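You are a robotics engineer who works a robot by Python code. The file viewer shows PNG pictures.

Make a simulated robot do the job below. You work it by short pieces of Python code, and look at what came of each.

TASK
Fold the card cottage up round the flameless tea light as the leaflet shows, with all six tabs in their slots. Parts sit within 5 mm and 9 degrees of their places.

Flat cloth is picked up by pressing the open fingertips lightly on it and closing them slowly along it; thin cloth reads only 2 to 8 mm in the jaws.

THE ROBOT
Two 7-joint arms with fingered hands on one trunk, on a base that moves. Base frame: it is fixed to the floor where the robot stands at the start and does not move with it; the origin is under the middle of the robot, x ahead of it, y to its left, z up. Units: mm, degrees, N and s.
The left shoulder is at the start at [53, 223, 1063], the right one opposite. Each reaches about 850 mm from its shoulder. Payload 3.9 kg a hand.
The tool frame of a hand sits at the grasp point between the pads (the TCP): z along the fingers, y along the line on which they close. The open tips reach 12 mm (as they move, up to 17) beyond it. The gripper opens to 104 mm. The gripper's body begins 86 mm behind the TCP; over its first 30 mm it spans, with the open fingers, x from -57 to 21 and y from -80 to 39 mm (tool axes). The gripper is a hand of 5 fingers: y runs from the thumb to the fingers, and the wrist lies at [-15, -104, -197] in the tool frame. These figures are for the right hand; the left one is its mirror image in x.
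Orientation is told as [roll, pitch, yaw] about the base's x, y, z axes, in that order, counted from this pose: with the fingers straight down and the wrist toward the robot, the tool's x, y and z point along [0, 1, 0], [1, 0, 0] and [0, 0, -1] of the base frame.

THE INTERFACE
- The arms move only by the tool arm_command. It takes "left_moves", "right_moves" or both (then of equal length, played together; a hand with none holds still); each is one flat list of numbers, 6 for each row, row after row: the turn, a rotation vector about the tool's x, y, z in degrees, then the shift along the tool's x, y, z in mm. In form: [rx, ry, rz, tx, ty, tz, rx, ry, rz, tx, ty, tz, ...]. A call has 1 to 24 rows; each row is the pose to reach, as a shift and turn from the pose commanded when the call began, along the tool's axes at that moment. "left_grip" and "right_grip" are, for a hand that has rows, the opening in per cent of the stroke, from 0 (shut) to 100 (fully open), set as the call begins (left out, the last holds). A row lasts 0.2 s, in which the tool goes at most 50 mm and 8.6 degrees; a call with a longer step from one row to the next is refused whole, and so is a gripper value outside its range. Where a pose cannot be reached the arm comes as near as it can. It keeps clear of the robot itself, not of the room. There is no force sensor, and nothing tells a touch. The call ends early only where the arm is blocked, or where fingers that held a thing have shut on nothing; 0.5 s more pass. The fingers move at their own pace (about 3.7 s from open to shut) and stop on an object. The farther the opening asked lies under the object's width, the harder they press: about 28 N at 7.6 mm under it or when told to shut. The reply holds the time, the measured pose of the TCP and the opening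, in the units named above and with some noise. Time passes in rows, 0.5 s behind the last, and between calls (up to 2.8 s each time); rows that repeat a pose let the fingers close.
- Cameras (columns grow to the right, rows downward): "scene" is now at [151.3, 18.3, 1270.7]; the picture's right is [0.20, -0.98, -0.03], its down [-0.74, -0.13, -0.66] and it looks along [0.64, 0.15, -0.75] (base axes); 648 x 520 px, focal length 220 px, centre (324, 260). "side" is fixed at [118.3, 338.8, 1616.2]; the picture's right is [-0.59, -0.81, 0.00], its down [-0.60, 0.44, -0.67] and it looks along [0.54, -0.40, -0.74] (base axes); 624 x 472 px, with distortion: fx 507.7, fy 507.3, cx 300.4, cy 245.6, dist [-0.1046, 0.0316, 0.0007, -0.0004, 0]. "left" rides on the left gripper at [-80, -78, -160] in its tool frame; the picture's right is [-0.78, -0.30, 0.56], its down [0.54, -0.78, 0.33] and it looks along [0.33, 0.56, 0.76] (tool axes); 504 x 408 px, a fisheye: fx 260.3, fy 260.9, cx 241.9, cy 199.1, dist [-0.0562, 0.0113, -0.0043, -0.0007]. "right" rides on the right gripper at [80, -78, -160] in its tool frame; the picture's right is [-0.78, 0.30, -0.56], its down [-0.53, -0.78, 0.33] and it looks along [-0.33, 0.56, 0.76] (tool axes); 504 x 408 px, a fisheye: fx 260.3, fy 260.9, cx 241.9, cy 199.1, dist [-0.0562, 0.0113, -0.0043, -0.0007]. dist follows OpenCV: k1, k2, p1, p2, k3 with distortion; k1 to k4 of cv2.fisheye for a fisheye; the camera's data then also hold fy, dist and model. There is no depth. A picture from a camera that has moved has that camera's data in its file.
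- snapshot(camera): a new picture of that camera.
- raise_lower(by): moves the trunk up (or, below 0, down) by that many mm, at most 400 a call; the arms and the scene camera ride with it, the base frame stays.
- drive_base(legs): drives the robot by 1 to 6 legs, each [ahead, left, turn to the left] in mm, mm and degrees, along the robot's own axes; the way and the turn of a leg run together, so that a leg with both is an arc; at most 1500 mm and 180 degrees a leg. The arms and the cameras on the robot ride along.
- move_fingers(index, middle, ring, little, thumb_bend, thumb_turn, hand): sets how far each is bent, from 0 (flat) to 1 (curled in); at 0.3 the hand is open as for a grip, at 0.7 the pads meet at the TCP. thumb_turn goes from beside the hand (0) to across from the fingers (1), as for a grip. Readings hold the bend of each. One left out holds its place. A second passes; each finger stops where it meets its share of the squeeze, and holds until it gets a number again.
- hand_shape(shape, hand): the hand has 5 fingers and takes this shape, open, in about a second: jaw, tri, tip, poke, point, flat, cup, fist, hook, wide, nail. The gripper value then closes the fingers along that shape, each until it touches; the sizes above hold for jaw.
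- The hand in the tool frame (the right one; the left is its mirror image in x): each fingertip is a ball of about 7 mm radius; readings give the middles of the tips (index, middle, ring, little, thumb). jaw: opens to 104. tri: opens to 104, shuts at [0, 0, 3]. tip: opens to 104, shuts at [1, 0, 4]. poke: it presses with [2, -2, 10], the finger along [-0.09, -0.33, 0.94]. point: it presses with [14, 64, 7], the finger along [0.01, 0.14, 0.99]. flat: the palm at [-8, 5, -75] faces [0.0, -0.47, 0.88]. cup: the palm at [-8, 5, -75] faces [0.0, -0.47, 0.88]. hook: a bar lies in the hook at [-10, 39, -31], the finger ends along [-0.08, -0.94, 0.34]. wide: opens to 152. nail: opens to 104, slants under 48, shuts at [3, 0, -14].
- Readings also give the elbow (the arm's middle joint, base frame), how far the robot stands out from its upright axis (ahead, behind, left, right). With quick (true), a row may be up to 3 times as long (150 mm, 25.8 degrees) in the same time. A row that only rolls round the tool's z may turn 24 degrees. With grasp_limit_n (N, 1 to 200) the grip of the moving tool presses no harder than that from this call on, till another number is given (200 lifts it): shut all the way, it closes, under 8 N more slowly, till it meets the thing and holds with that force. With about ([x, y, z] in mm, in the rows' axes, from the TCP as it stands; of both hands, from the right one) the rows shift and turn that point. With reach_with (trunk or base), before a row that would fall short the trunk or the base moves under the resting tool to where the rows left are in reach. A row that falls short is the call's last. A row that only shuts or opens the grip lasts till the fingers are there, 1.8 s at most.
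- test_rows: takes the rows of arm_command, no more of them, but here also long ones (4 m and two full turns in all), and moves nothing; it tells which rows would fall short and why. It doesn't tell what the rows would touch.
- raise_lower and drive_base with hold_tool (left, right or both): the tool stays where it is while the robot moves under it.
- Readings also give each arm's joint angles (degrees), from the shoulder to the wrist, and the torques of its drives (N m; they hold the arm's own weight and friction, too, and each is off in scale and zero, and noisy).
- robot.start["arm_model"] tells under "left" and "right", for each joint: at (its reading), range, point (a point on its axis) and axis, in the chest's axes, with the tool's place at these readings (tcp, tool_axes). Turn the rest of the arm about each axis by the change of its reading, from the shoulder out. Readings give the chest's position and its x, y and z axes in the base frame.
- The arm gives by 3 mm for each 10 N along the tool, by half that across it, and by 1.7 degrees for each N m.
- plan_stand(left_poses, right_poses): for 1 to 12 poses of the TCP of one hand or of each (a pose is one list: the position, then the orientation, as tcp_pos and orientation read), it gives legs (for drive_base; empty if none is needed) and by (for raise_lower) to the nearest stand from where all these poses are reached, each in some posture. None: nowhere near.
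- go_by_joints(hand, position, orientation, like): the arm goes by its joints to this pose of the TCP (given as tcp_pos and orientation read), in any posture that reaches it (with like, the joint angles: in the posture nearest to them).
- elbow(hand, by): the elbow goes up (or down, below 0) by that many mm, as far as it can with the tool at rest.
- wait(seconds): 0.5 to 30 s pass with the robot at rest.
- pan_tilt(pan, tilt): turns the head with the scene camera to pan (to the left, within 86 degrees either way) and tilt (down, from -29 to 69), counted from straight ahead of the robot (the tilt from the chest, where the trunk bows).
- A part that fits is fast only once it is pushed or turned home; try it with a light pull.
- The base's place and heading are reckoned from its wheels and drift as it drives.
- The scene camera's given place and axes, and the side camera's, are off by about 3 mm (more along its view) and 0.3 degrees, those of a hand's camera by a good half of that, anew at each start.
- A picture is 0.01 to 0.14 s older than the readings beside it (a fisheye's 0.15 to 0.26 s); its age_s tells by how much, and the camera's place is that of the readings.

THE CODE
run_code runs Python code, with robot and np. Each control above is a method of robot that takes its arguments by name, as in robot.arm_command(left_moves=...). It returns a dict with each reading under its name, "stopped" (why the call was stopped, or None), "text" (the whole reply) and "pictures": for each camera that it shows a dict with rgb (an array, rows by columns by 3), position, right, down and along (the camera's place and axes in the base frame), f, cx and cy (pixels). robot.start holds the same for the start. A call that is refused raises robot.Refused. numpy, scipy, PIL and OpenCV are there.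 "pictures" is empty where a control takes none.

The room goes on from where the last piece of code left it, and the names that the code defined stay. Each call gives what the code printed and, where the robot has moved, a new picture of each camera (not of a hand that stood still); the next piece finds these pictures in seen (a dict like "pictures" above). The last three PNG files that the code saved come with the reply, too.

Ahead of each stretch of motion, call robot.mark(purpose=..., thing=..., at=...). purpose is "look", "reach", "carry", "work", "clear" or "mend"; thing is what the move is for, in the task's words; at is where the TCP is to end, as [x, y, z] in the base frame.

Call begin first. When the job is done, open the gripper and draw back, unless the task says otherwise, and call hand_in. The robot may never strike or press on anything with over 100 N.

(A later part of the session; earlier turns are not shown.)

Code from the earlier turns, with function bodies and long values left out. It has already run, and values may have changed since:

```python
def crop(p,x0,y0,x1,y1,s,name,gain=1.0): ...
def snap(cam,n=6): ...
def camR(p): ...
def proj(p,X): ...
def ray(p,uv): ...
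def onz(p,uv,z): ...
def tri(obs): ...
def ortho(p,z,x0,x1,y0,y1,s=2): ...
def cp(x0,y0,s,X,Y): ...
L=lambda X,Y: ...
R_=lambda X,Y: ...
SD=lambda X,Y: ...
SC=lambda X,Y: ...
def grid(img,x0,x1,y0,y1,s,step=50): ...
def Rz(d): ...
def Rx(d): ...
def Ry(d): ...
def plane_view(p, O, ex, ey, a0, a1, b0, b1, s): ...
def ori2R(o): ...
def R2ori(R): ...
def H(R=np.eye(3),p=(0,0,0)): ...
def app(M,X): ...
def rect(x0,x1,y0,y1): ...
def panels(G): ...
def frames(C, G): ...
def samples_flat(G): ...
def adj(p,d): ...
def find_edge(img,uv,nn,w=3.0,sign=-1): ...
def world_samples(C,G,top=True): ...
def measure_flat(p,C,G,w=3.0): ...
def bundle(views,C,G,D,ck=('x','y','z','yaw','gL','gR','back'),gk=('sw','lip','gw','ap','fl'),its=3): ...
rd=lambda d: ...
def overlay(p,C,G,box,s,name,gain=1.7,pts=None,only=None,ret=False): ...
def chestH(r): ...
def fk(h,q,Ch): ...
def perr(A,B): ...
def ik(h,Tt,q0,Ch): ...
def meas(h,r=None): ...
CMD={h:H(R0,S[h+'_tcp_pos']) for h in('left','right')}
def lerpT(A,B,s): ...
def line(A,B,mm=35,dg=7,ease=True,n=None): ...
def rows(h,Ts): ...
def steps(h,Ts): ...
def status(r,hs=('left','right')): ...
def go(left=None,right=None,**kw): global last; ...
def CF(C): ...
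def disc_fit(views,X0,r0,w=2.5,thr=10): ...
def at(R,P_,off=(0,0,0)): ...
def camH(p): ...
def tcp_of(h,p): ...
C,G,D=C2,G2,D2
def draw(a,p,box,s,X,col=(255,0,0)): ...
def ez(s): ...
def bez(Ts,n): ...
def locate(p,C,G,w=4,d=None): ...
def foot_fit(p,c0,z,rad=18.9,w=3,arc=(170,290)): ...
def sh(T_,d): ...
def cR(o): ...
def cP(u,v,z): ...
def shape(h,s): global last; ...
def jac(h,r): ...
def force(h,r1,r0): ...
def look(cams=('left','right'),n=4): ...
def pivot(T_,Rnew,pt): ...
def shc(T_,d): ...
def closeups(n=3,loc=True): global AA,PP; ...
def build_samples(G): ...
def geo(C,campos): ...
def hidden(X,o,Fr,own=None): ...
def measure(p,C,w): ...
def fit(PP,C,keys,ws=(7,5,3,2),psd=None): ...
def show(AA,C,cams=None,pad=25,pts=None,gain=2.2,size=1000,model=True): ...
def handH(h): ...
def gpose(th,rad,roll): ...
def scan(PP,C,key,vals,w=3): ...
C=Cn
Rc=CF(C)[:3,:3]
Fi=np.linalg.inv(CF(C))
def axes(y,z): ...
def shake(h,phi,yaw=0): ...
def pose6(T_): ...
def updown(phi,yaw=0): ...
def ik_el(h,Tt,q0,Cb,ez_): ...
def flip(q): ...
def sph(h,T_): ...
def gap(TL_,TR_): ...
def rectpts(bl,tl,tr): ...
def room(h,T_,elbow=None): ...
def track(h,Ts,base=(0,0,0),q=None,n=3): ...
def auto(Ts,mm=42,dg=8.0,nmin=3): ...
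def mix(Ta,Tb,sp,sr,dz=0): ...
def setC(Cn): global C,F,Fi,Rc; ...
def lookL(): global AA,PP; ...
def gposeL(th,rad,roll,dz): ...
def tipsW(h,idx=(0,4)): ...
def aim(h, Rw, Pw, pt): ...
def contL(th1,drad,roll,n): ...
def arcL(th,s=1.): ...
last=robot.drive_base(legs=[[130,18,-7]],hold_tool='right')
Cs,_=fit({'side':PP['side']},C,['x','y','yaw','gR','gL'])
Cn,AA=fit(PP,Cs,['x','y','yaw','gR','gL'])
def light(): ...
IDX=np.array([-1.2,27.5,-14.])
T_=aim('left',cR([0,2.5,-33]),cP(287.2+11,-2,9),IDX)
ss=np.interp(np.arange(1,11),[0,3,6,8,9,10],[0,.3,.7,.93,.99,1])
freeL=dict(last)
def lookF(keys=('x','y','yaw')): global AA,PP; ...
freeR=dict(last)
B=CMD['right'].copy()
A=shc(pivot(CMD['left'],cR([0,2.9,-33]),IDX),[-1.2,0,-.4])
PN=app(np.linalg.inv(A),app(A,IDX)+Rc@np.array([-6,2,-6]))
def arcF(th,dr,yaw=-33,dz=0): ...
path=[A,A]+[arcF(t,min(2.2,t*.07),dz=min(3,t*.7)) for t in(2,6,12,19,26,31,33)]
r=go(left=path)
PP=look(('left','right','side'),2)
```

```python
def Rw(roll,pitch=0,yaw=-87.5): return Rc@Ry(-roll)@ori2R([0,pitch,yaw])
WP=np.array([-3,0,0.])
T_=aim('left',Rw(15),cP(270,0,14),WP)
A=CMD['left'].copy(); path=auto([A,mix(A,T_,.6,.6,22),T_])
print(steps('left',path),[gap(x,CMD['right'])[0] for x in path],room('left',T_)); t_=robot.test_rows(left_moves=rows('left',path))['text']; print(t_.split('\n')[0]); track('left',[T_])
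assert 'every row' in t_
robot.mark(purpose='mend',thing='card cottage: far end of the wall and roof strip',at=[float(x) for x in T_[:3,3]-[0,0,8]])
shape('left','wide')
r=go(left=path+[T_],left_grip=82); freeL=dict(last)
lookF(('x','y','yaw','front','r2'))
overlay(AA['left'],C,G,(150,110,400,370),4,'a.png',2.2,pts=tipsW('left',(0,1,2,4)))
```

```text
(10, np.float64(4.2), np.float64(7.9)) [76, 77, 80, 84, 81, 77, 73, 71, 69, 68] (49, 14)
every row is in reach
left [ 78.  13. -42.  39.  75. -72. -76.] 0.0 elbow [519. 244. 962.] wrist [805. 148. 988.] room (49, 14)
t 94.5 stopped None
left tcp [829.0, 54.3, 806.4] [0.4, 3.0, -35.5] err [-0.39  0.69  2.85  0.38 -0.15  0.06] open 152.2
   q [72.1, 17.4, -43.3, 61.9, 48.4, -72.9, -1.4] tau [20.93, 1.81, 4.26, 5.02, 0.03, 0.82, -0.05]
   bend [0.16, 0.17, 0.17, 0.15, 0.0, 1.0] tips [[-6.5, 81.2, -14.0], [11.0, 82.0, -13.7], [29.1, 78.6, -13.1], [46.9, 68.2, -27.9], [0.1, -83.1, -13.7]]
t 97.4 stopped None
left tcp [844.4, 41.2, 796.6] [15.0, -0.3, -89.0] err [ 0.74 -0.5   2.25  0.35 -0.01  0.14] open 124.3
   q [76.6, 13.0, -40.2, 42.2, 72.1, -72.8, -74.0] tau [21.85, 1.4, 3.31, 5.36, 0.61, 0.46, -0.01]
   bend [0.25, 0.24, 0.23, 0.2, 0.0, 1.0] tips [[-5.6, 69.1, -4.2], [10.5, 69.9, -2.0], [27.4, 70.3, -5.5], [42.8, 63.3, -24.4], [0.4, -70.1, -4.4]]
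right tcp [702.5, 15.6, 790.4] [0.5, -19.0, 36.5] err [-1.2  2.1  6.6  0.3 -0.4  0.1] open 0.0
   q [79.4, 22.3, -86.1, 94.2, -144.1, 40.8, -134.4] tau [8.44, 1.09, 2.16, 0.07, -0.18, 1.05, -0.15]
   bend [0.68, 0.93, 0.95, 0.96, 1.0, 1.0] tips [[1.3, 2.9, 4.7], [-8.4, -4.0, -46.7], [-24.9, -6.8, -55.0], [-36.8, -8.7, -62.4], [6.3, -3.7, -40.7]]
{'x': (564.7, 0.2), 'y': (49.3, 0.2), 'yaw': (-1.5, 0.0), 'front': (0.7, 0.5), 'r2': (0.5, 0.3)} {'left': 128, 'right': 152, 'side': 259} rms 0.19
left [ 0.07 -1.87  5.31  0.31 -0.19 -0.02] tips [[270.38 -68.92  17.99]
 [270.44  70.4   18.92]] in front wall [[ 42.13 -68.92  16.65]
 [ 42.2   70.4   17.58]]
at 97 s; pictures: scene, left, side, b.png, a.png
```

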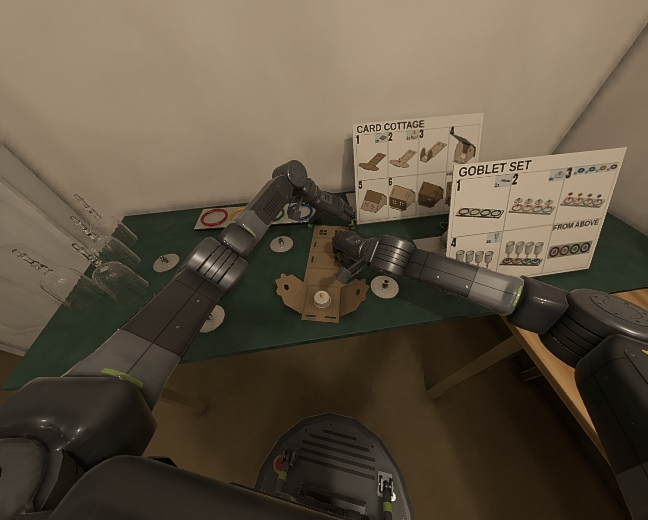

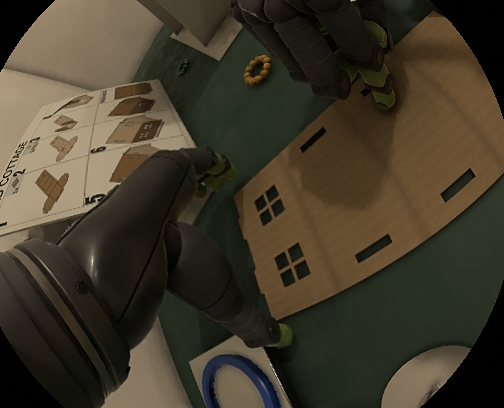

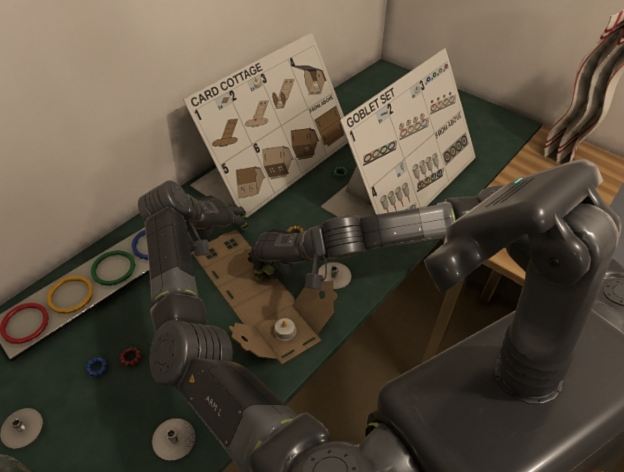

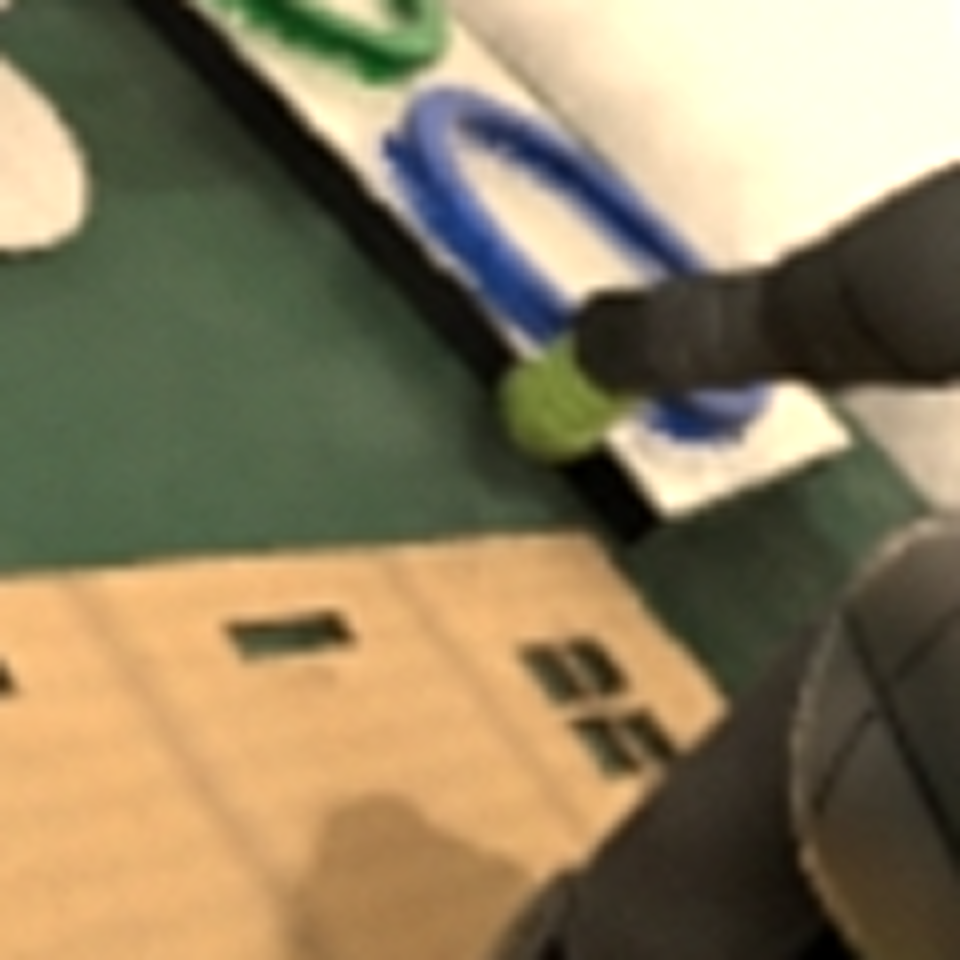

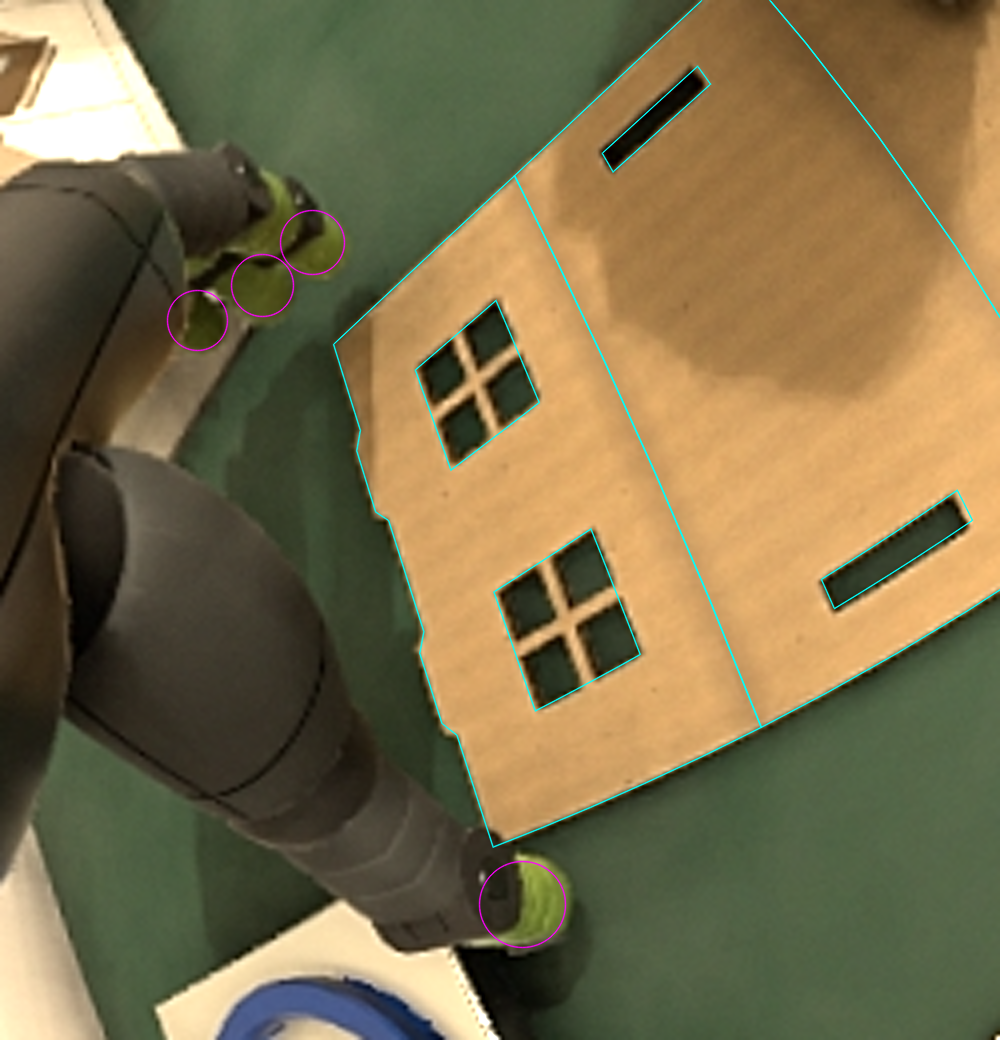

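```python
A=CMD['left'].copy(); T_=shc(A,[3,-.7,-12.3])
r=go(left=bez([A,T_],3)); print('F',force('left',r,freeL))
r=go(left=[T_]*4,left_grip=69,grasp_limit_n=12); print('F',force('left',r,freeL),force('right',r,freeR))
lookF(('x','y','yaw','front','r2'))
overlay(AA['left'],C,G,(150,110,400,370),4,'a.png',2.2,pts=tipsW('left',(0,1,2,4)))
```

```text
t 98.3 stopped None
left tcp [846.1, 41.7, 784.3] [15.0, -0.4, -89.0] err [-0.54  0.78  2.25  0.25 -0.01  0.14] open 124.3
   q [76.4, 12.1, -40.1, 39.6, 72.1, -71.5, -76.1] tau [21.68, 1.38, 3.07, 5.47, 0.66, 0.48, -0.02]
   bend [0.25, 0.24, 0.23, 0.21, 0.0, 1.0] tips [[-5.6, 69.1, -4.2], [10.5, 69.9, -2.0], [27.4, 70.3, -5.5], [42.2, 63.7, -24.7], [0.4, -70.1, -4.4]]
right tcp [702.5, 15.6, 790.4] [0.5, -19.0, 36.5] err [-1.2  2.1  6.6  0.3 -0.4  0.1] open 0.0
   q [79.4, 22.3, -86.1, 94.2, -144.1, 40.8, -134.4] tau [8.41, 0.94, 2.13, -0.02, -0.19, 1.05, -0.16]
   bend [0.68, 0.93, 0.95, 0.96, 1.0, 1.0] tips [[1.3, 2.9, 4.7], [-8.4, -4.0, -46.7], [-24.9, -6.8, -55.0], [-36.8, -8.7, -62.4], [6.3, -3.7, -40.7]]
F [-0.07  0.38  0.26]
t 100.2 stopped None
left tcp [845.1, 41.9, 788.1] [15.3, -0.6, -89.1] err [-1.54  0.98  6.05  0.05 -0.31  0.04] open 105.0
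   q [76.6, 12.2, -39.9, 39.7, 72.3, -71.6, -76.0] tau [17.78, 1.53, 1.62, 3.52, -0.02, 0.13, -0.04]
   bend [0.29, 0.3, 0.34, 0.34, 0.34, 0.97] tips [[-5.6, 60.6, 2.4], [10.8, 59.2, 3.0], [27.0, 53.8, 0.4], [42.7, 54.4, -17.0], [-0.2, -62.4, 0.1]]
right tcp [702.3, 15.4, 790.4] [0.5, -19.0, 36.5] err [-1.4  1.9  6.6  0.3 -0.4  0.1] open 0.0
   q [79.4, 22.2, -86.1, 94.0, -144.0, 40.7, -134.5] tau [8.44, 0.66, 2.06, -0.01, -0.2, 1.09, -0.17]
   bend [0.68, 0.93, 0.95, 0.96, 1.0, 1.0] tips [[1.9, 4.2, 3.6], [-8.4, -4.0, -46.7], [-24.9, -6.8, -55.0], [-36.8, -8.7, -62.4], [6.3, -3.7, -40.7]]
F [-0.83  0.17  6.94] [0.08 2.01 6.92]
{'x': (564.7, 0.2), 'y': (49.5, 0.2), 'yaw': (-1.6, 0.1), 'front': (0.1, 0.6), 'r2': (0.0, 0.3)} {'left': 115, 'right': 151, 'side': 250} rms 0.2
left [-1.41 -3.02  8.78 -0.07 -0.34  0.01] tips [[273.43 -62.01   3.11]
 [272.73  61.11   5.19]] in front wall [[ 44.84 -62.01   2.96]
 [ 44.15  61.11   5.05]]
at 100 s; pictures: scene, left, side, b.png, a.png
```

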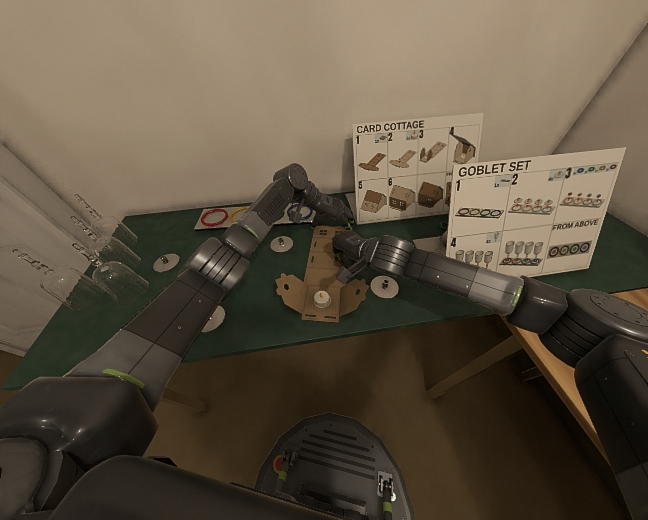

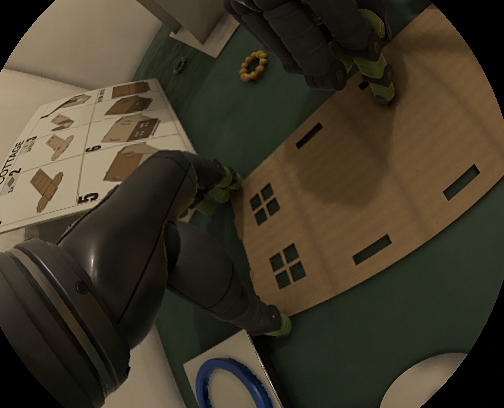

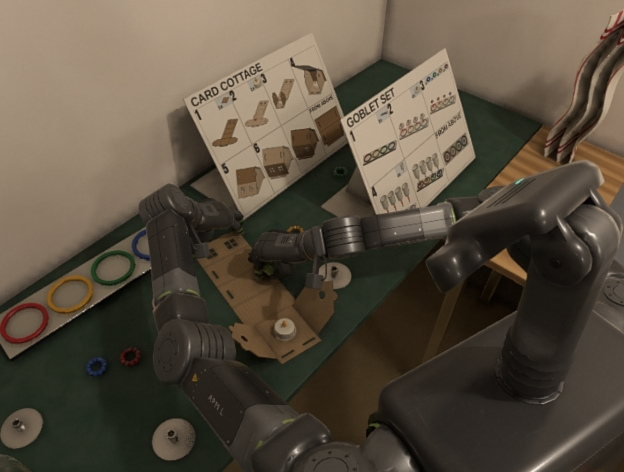

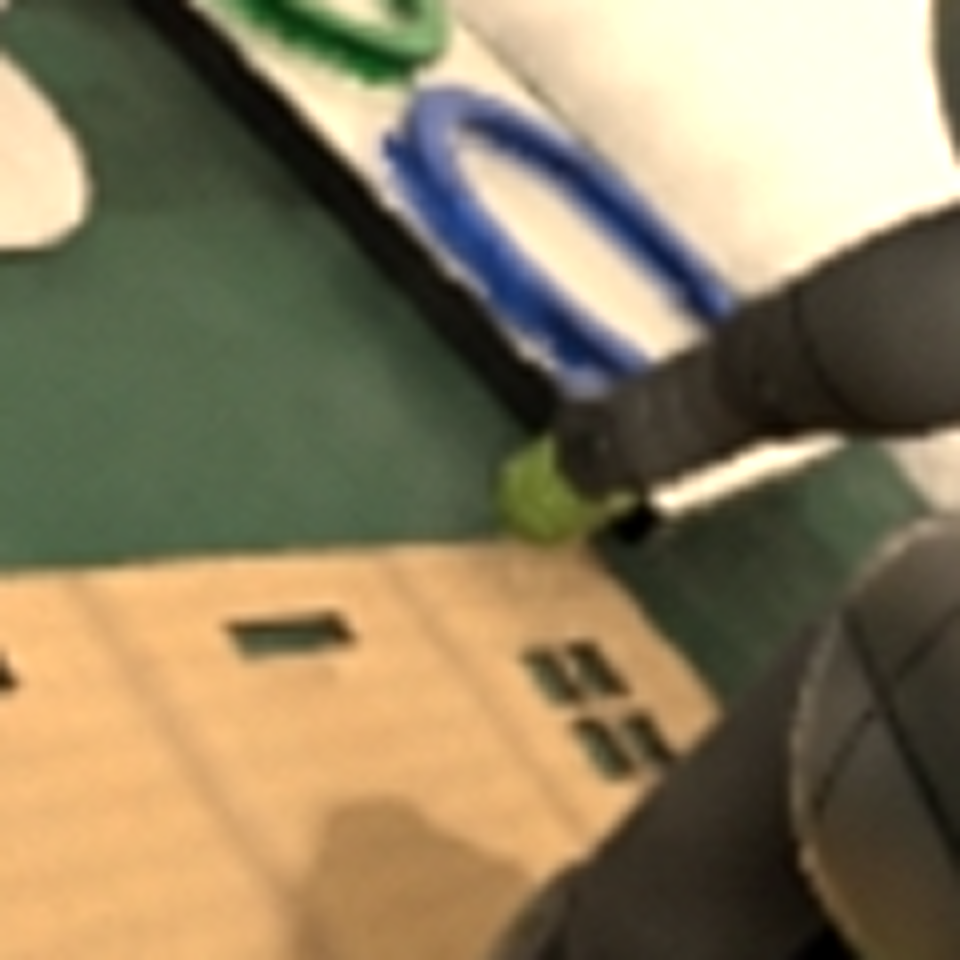

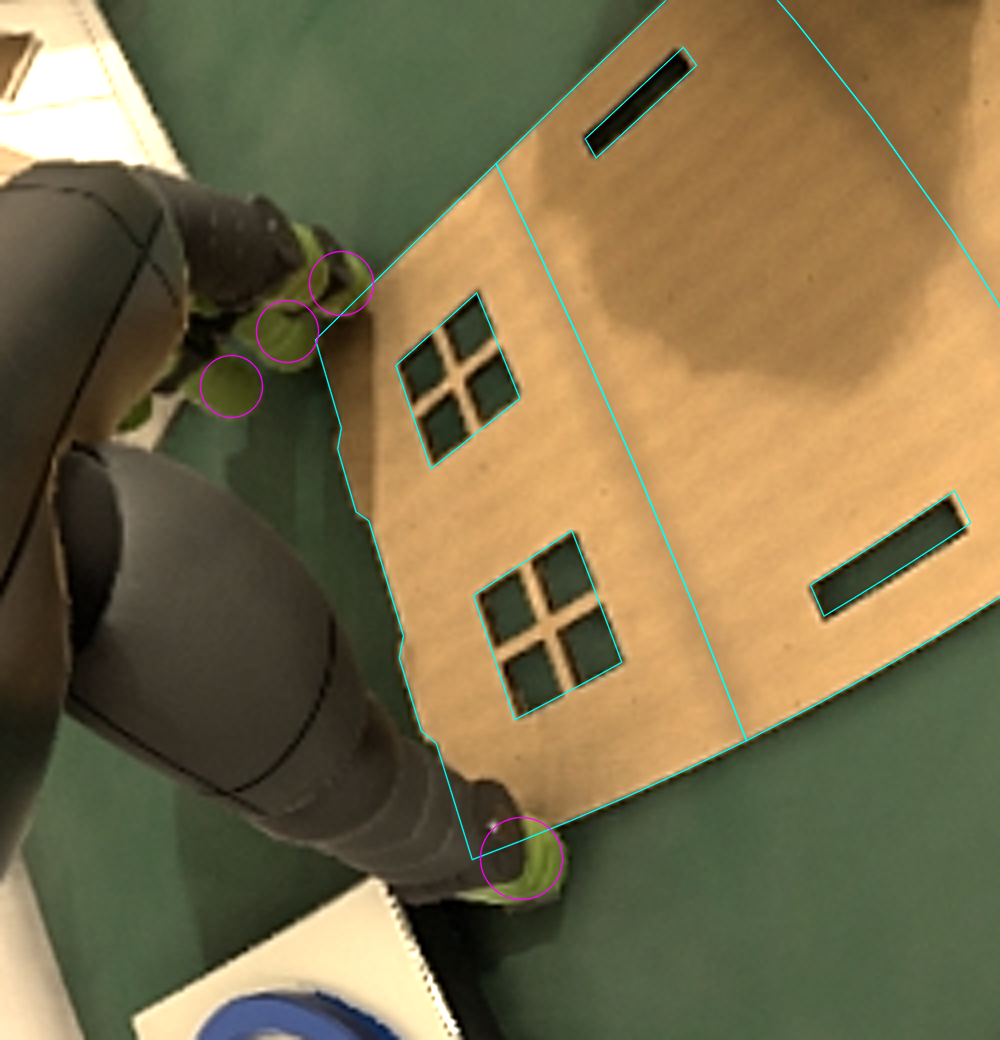

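```python
lookF(('x','y','yaw','front'))
print(C,G)
show(AA,C,['side'],pad=70)
import shutil; shutil.copy('a.png','c.png')
overlay(AA['left'],C,G,(100,80,400,400),3.2,'a.png',2.2,pts=tipsW('left'))
overlay(AA['right'],None,G,(130,60,370,260),4.2,'b.png',2.2)
status(last)
```

```text
{'x': (564.7, 0.2), 'y': (49.5, 0.2), 'yaw': (-1.6, 0.1), 'front': (0.2, 0.3)} {'left': 116, 'right': 150, 'side': 246} rms 0.2
left [-1.4  -3.04  8.8  -0.08 -0.34  0.01] tips [[273.44 -62.     3.12]
 [272.73  61.12   5.2 ]] in front wall [[ 44.86 -62.     2.93]
 [ 44.15  61.12   5.02]]
{'x': np.float64(564.7305939890862), 'y': np.float64(49.518140937471806), 'z': np.float64(785.5705703246085), 'yaw': np.float64(-1.598181388776494), 'gL': np.float64(50.08110933857793), 'gR': np.float64(49.95132615708484), 'back': 0.0, 'r1': 0, 'r2': np.float64(0.01739233142475854), 'front': np.float64(0.1919084356408748), 'roll': 0.0, 'pitch': 0.0} {'a': 44.0, 'b': 44.2, 'hw': 60.0, 'rl': 62.3, 'sw': np.float64(57.57707422613563), 'lip': np.float64(56.552604866521975), 'gw': np.float64(42.58657632757678), 'ap': np.float64(101.58731724645344), 'fl': 58.6, 't': 2.4, 'hh': 65.3}
t 100.2 stopped None
left tcp [845.1, 41.9, 788.1] [15.3, -0.6, -89.1] err [-1.54  0.98  6.05  0.05 -0.31  0.04] open 105.0
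   q [76.6, 12.2, -39.9, 39.7, 72.3, -71.6, -76.0] tau [17.78, 1.53, 1.62, 3.52, -0.02, 0.13, -0.04]
   bend [0.29, 0.3, 0.34, 0.34, 0.34, 0.97] tips [[-5.6, 60.6, 2.4], [10.8, 59.2, 3.0], [27.0, 53.8, 0.4], [42.7, 54.4, -17.0], [-0.2, -62.4, 0.1]]
right tcp [702.3, 15.4, 790.4] [0.5, -19.0, 36.5] err [-1.4  1.9  6.6  0.3 -0.4  0.1] open 0.0
   q [79.4, 22.2, -86.1, 94.0, -144.0, 40.7, -134.5] tau [8.44, 0.66, 2.06, -0.01, -0.2, 1.09, -0.17]
   bend [0.68, 0.93, 0.95, 0.96, 1.0, 1.0] tips [[1.9, 4.2, 3.6], [-8.4, -4.0, -46.7], [-24.9, -6.8, -55.0], [-36.8, -8.7, -62.4], [6.3, -3.7, -40.7]]
at 100 s; pictures: c.png, a.png, b.png
```

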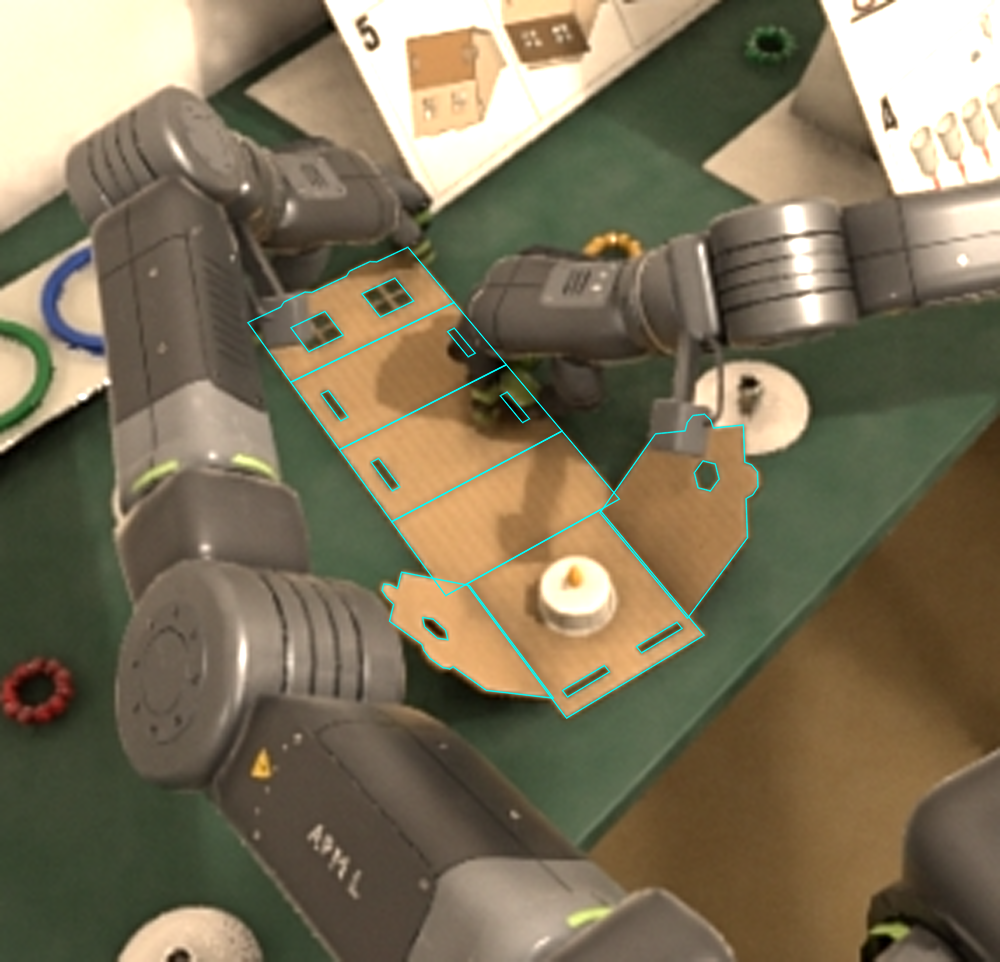

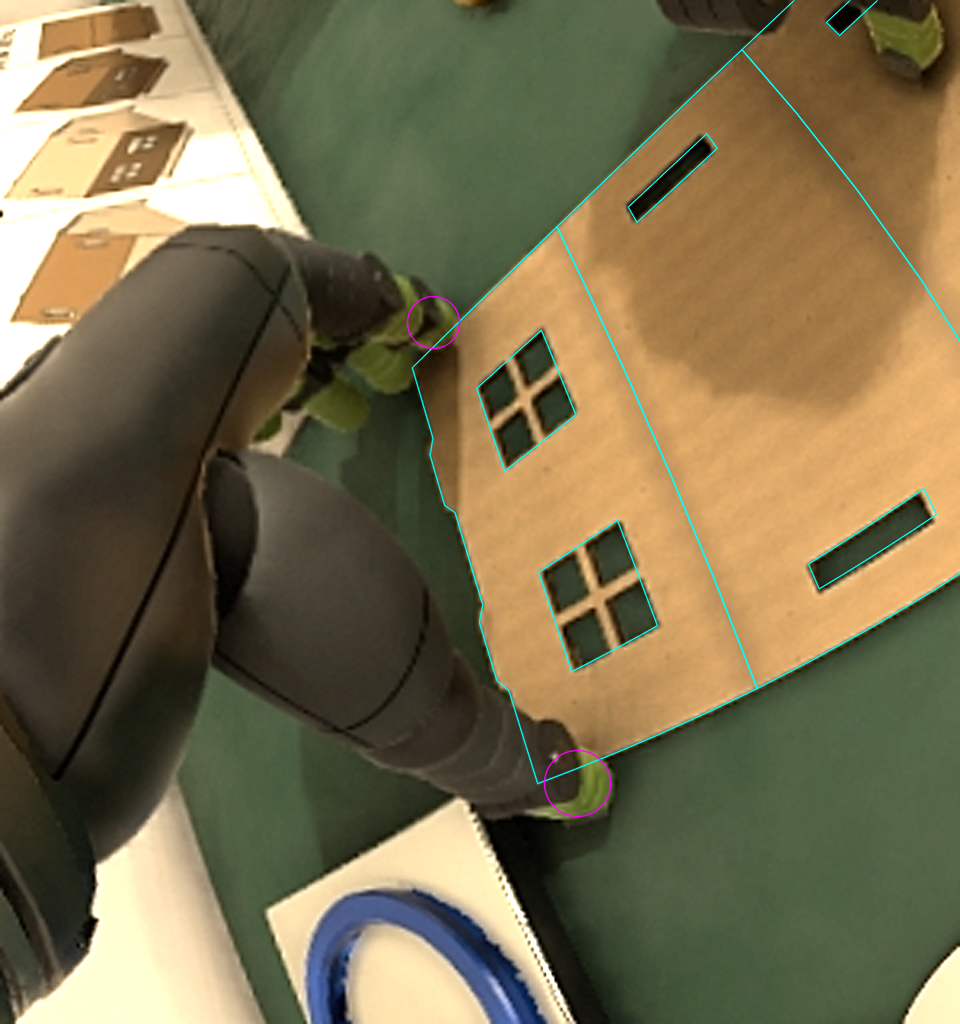

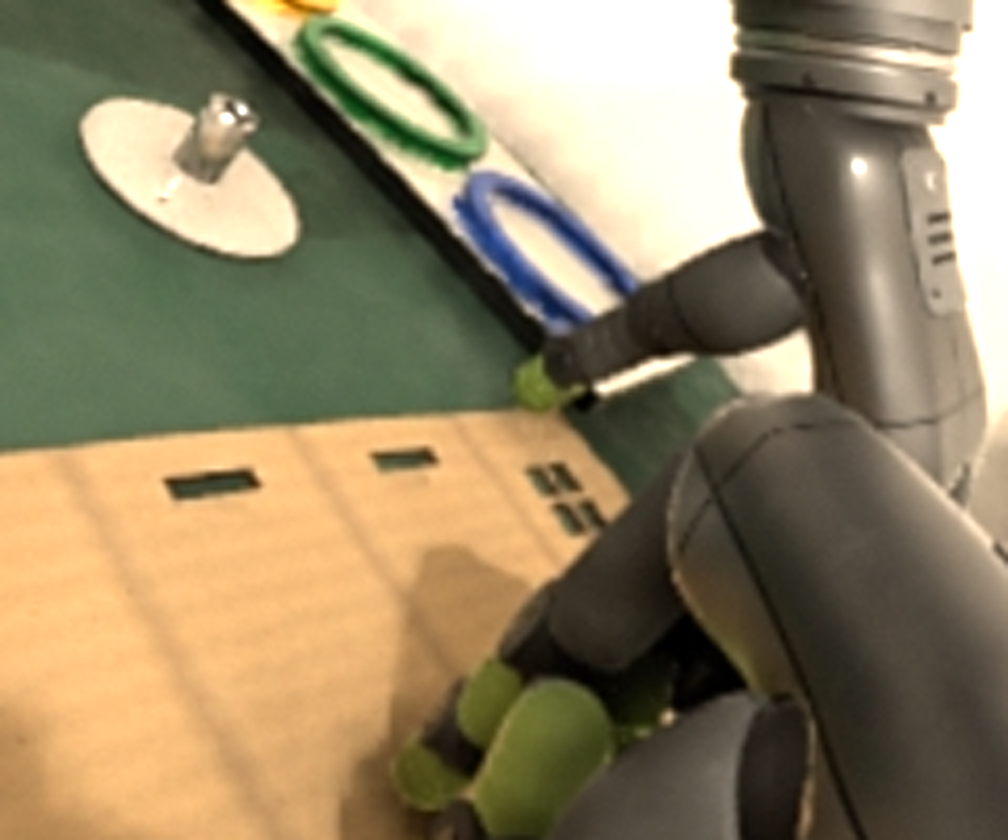

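```python
robot.mark(purpose="work",thing="front wall of the card cottage",at=[float(x) for x in cP(228,0,81)])
T0=CMD['left'].copy()
r=go(left=[T0,T0],left_grip=65,grasp_limit_n=12)
lookF(('x','y','yaw','front'))
```

```text
t 101.1 stopped None
left tcp [846.3, 40.3, 789.3] [15.3, -0.6, -89.1] err [-0.34 -0.62  7.25  0.05 -0.31  0.04] open 108.3
   q [76.6, 12.2, -40.0, 39.7, 72.2, -71.6, -76.0] tau [18.12, 0.95, 1.67, 3.54, 0.25, 0.11, -0.06]
   bend [0.29, 0.3, 0.34, 0.34, 0.37, 0.98] tips [[-5.6, 60.6, 2.4], [11.5, 60.1, 2.5], [27.0, 53.8, 0.4], [42.7, 54.4, -17.0], [-0.3, -61.9, -0.3]]
right tcp [702.6, 15.3, 790.4] [0.4, -19.0, 36.5] err [-1.1   1.8   6.6   0.22 -0.46  0.07] open 0.0
   q [79.4, 22.2, -86.1, 94.0, -144.0, 40.8, -134.5] tau [8.3, 0.97, 2.14, 0.34, -0.14, 0.99, -0.09]
   bend [0.68, 0.93, 0.95, 0.96, 1.0, 1.0] tips [[2.1, 2.6, 4.3], [-8.4, -4.0, -46.7], [-24.9, -6.8, -55.0], [-36.8, -8.7, -62.4], [6.3, -3.7, -40.7]]
{'x': (564.7, 0.2), 'y': (49.5, 0.2), 'yaw': (-1.6, 0.1), 'front': (0.0, 0.3)} {'left': 116, 'right': 152, 'side': 249} rms 0.2
left [-1.41 -2.8   8.74 -0.03 -0.35  0.01] tips [[273.43 -61.75   3.01]
 [272.52  60.87   5.56]] in front wall [[ 44.84 -61.75   2.94]
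 [ 43.92  60.87   5.5 ]]
at 101 s; pictures: scene, left, side, a.png, b.png
```

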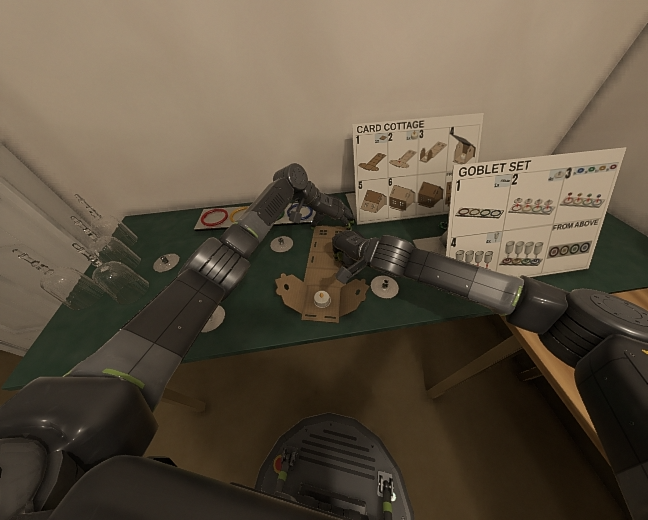

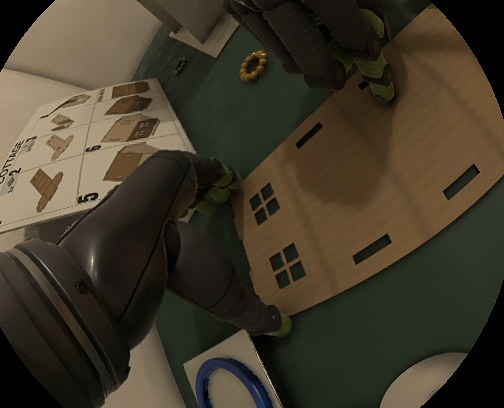

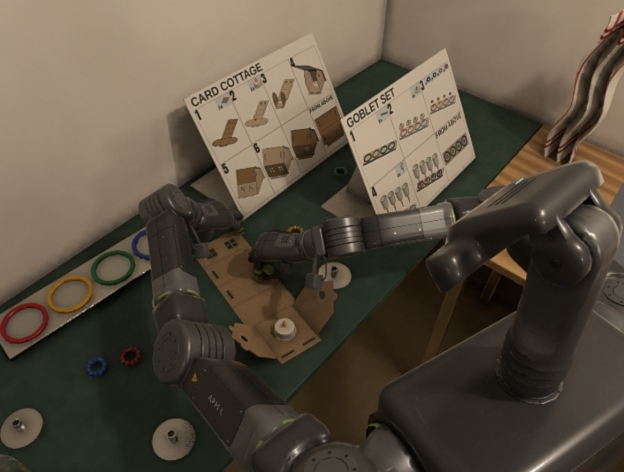

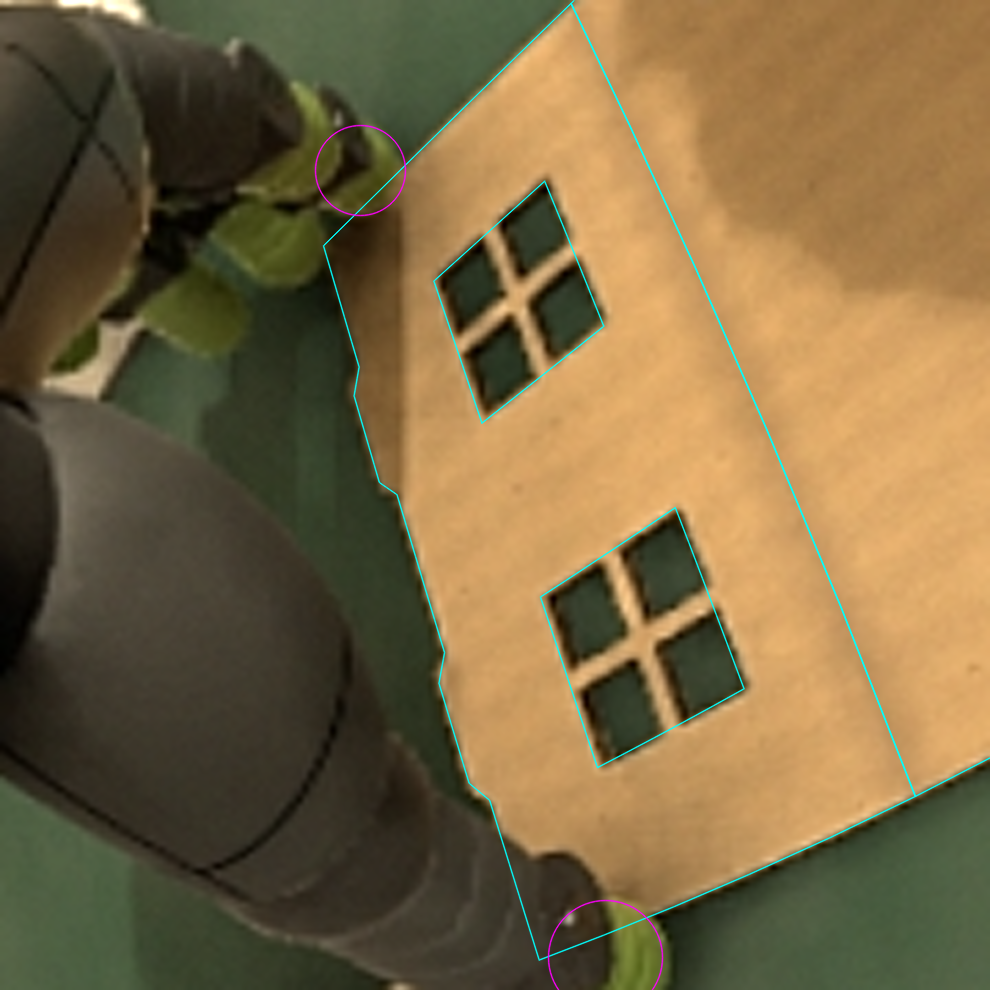

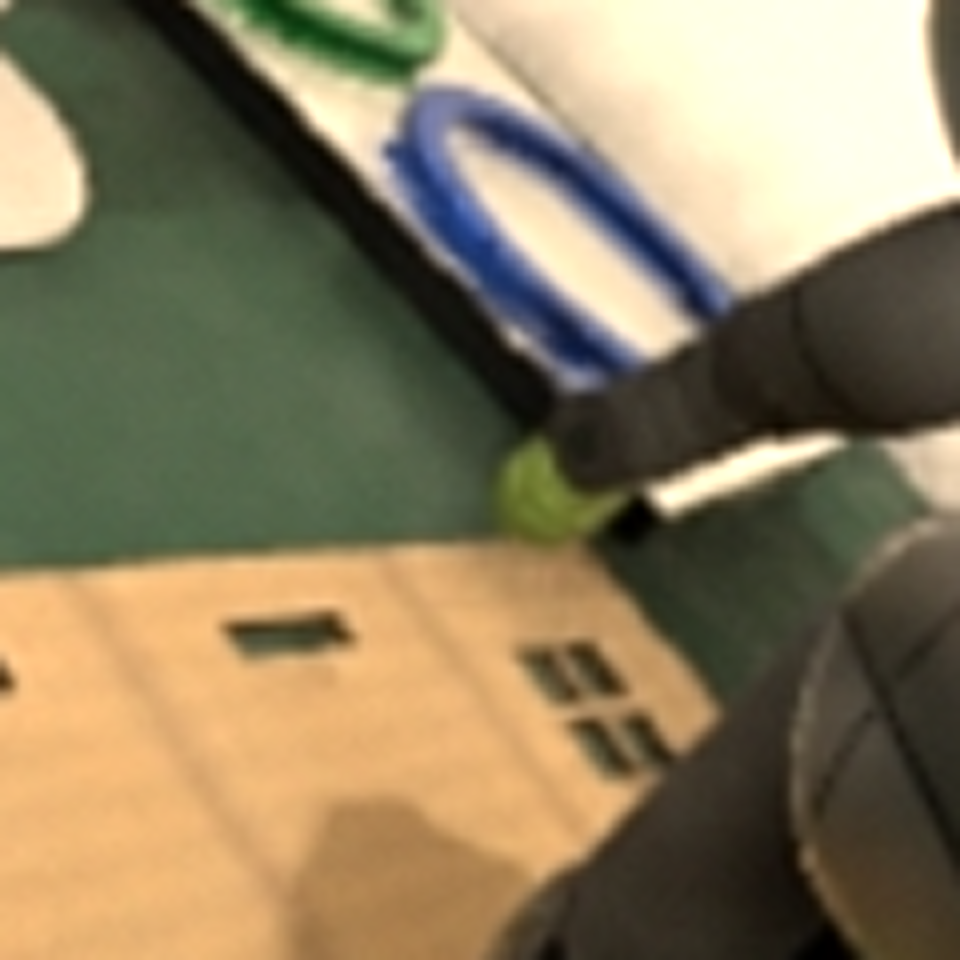

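```python
pm=np.array(last['left_fingertips'])[[0,4]].mean(0); T0=CMD['left'].copy(); P0=app(T0,pm)
def arc(th,k=0.25):
    a=np.radians(th); b=a*(1+k)
    return np.array([62.3*np.cos(a)+44.4*np.cos(b)-4*np.sin(b),0,62.3*np.sin(a)+44.4*np.sin(b)+4*np.cos(b)])
def liftT(th,rot,dz=5): return at(Rc@Ry(-rot)@Rc.T@T0[:3,:3],P0+Rc@(arc(th)-arc(0))+[0,0,dz],pm)
for th,rot in [(0,0),(10,5),(10,12),(20,15),(20,25),(35,0),(35,15),(35,25),(35,35),(35,44)]:
    T_=liftT(th,rot); print(th,rot,gap(T_,meas('right')),end=' '); track('left',[T_])
```

```text
0 0 (68, 8, 14) left [ 78.  12. -44.  37.  76. -70. -77.] 0.0 elbow [521. 242. 963.] wrist [808. 147. 980.] room (47, 14)
10 5 (65, 8, 15) left [ 75.  17. -44.  50.  74. -69. -72.] 0.0 elbow [514. 267. 950.] wrist [789. 148. 997.] room (52, 14)
10 12 (58, 8, 15) left [ 70.  20. -43.  60.  70. -64. -71.] 0.0 elbow [502. 285. 929.] wrist [766. 148. 988.] room (52, 22)
20 15 (53, 8, 9) left [ 69.  22. -42.  66.  68. -64. -67.] 0.0 elbow [498. 298. 926.] wrist [ 750.  149. 1003.] room (47, 22)
20 25 (43, 8, 9) left [ 64.  24. -41.  76.  61. -56. -67.] 0.0 elbow [480. 314. 901.] wrist [720. 149. 985.] room (23, 22)
35 0 (66, 8, 9) left [ 79.  19. -46.  55.  77. -76. -64.] 0.0 elbow [519. 278. 970.] wrist [ 782.  148. 1046.] room (76, 15)
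35 15 (49, 8, 9) left [ 70.  24. -43.  73.  68. -66. -62.] 0.0 elbow [496. 311. 930.] wrist [ 733.  149. 1029.] room (50, 22)
35 25 (38, 8, 9) left [ 64.  26. -41.  82.  60. -60. -62.] 0.0 elbow [479. 325. 907.] wrist [ 703.  150. 1011.] room (29, 22)
35 35 (28, 8, 9) left [ 58.  28. -39.  88.  53. -52. -64.] 0.0 elbow [460. 335. 884.] wrist [677. 151. 988.] room (15, 22)
35 44 (19, 8, 9) left [ 53.  28. -37.  93.  46. -45. -66.] 0.0 elbow [442. 339. 863.] wrist [657. 151. 964.] room (11, 22)
at 101 s; pictures: none, as the robot has not moved
```

```python
Ts=[liftT(0,0,3),liftT(1.5,1.5,5),liftT(4,4),liftT(7,7),liftT(9.3,9.3),liftT(10,10)]
r=go(left=Ts)
PP=look(('left','right','side'),3)
best=None
for th in [0,3,5,7,9,11,13]:
    C2=dict(C,r2=th,front=th/4); n=sum(measure(adj(PP[c],D[c]),C2,3)[2].sum() for c in PP); print(th,n)
    if best is None or n>best[0]: best=(n,C2)
C=best[1]
lookF(('x','y','yaw','r2','front'))
```

```text
t 102.7 stopped None
left tcp [842.9, 42.5, 811.1] [25.1, -0.9, -89.0] err [-0.53  1.49  3.29  0.17 -0.12  0.29] open 96.1
   q [71.6, 19.1, -42.6, 58.7, 69.8, -65.9, -69.4] tau [20.7, 1.83, 4.32, 4.96, 0.48, 0.57, 0.01]
   bend [0.32, 0.32, 0.32, 0.34, 0.33, 0.98] tips [[-6.3, 56.2, 3.1], [10.1, 55.9, 3.9], [26.8, 56.8, 0.2], [42.8, 53.0, -17.1], [-0.3, -57.2, 2.4]]
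right tcp [702.5, 15.5, 790.4] [0.4, -19.0, 36.5] err [-1.2   2.    6.6   0.22 -0.46  0.07] open 0.0
   q [79.5, 22.3, -86.1, 94.3, -144.0, 40.9, -134.5] tau [8.34, 0.51, 2.22, -0.01, -0.19, 1.0, -0.13]
   bend [0.68, 0.93, 0.95, 0.96, 1.0, 1.0] tips [[2.1, 2.6, 4.3], [-8.4, -4.0, -46.7], [-24.9, -6.8, -55.0], [-36.8, -8.7, -62.4], [6.3, -3.7, -40.7]]
0 522
3 440
5 413
7 410
9 391
11 380
13 373
{'x': (564.7, 0.2), 'y': (49.5, 0.2), 'yaw': (-1.6, 0.0), 'r2': (0.1, 0.3), 'front': (0.1, 0.5)} {'left': 122, 'right': 152, 'side': 263} rms 0.19
left [-0.74 -1.94  5.84  0.27  0.01  0.28] tips [[271.1  -56.54  23.4 ]
 [271.13  57.01  24.99]] in front wall [[ 42.56 -56.54  23.2 ]
 [ 42.59  57.01  24.78]]
at 103 s; pictures: scene, left, side, a.png, b.png
```

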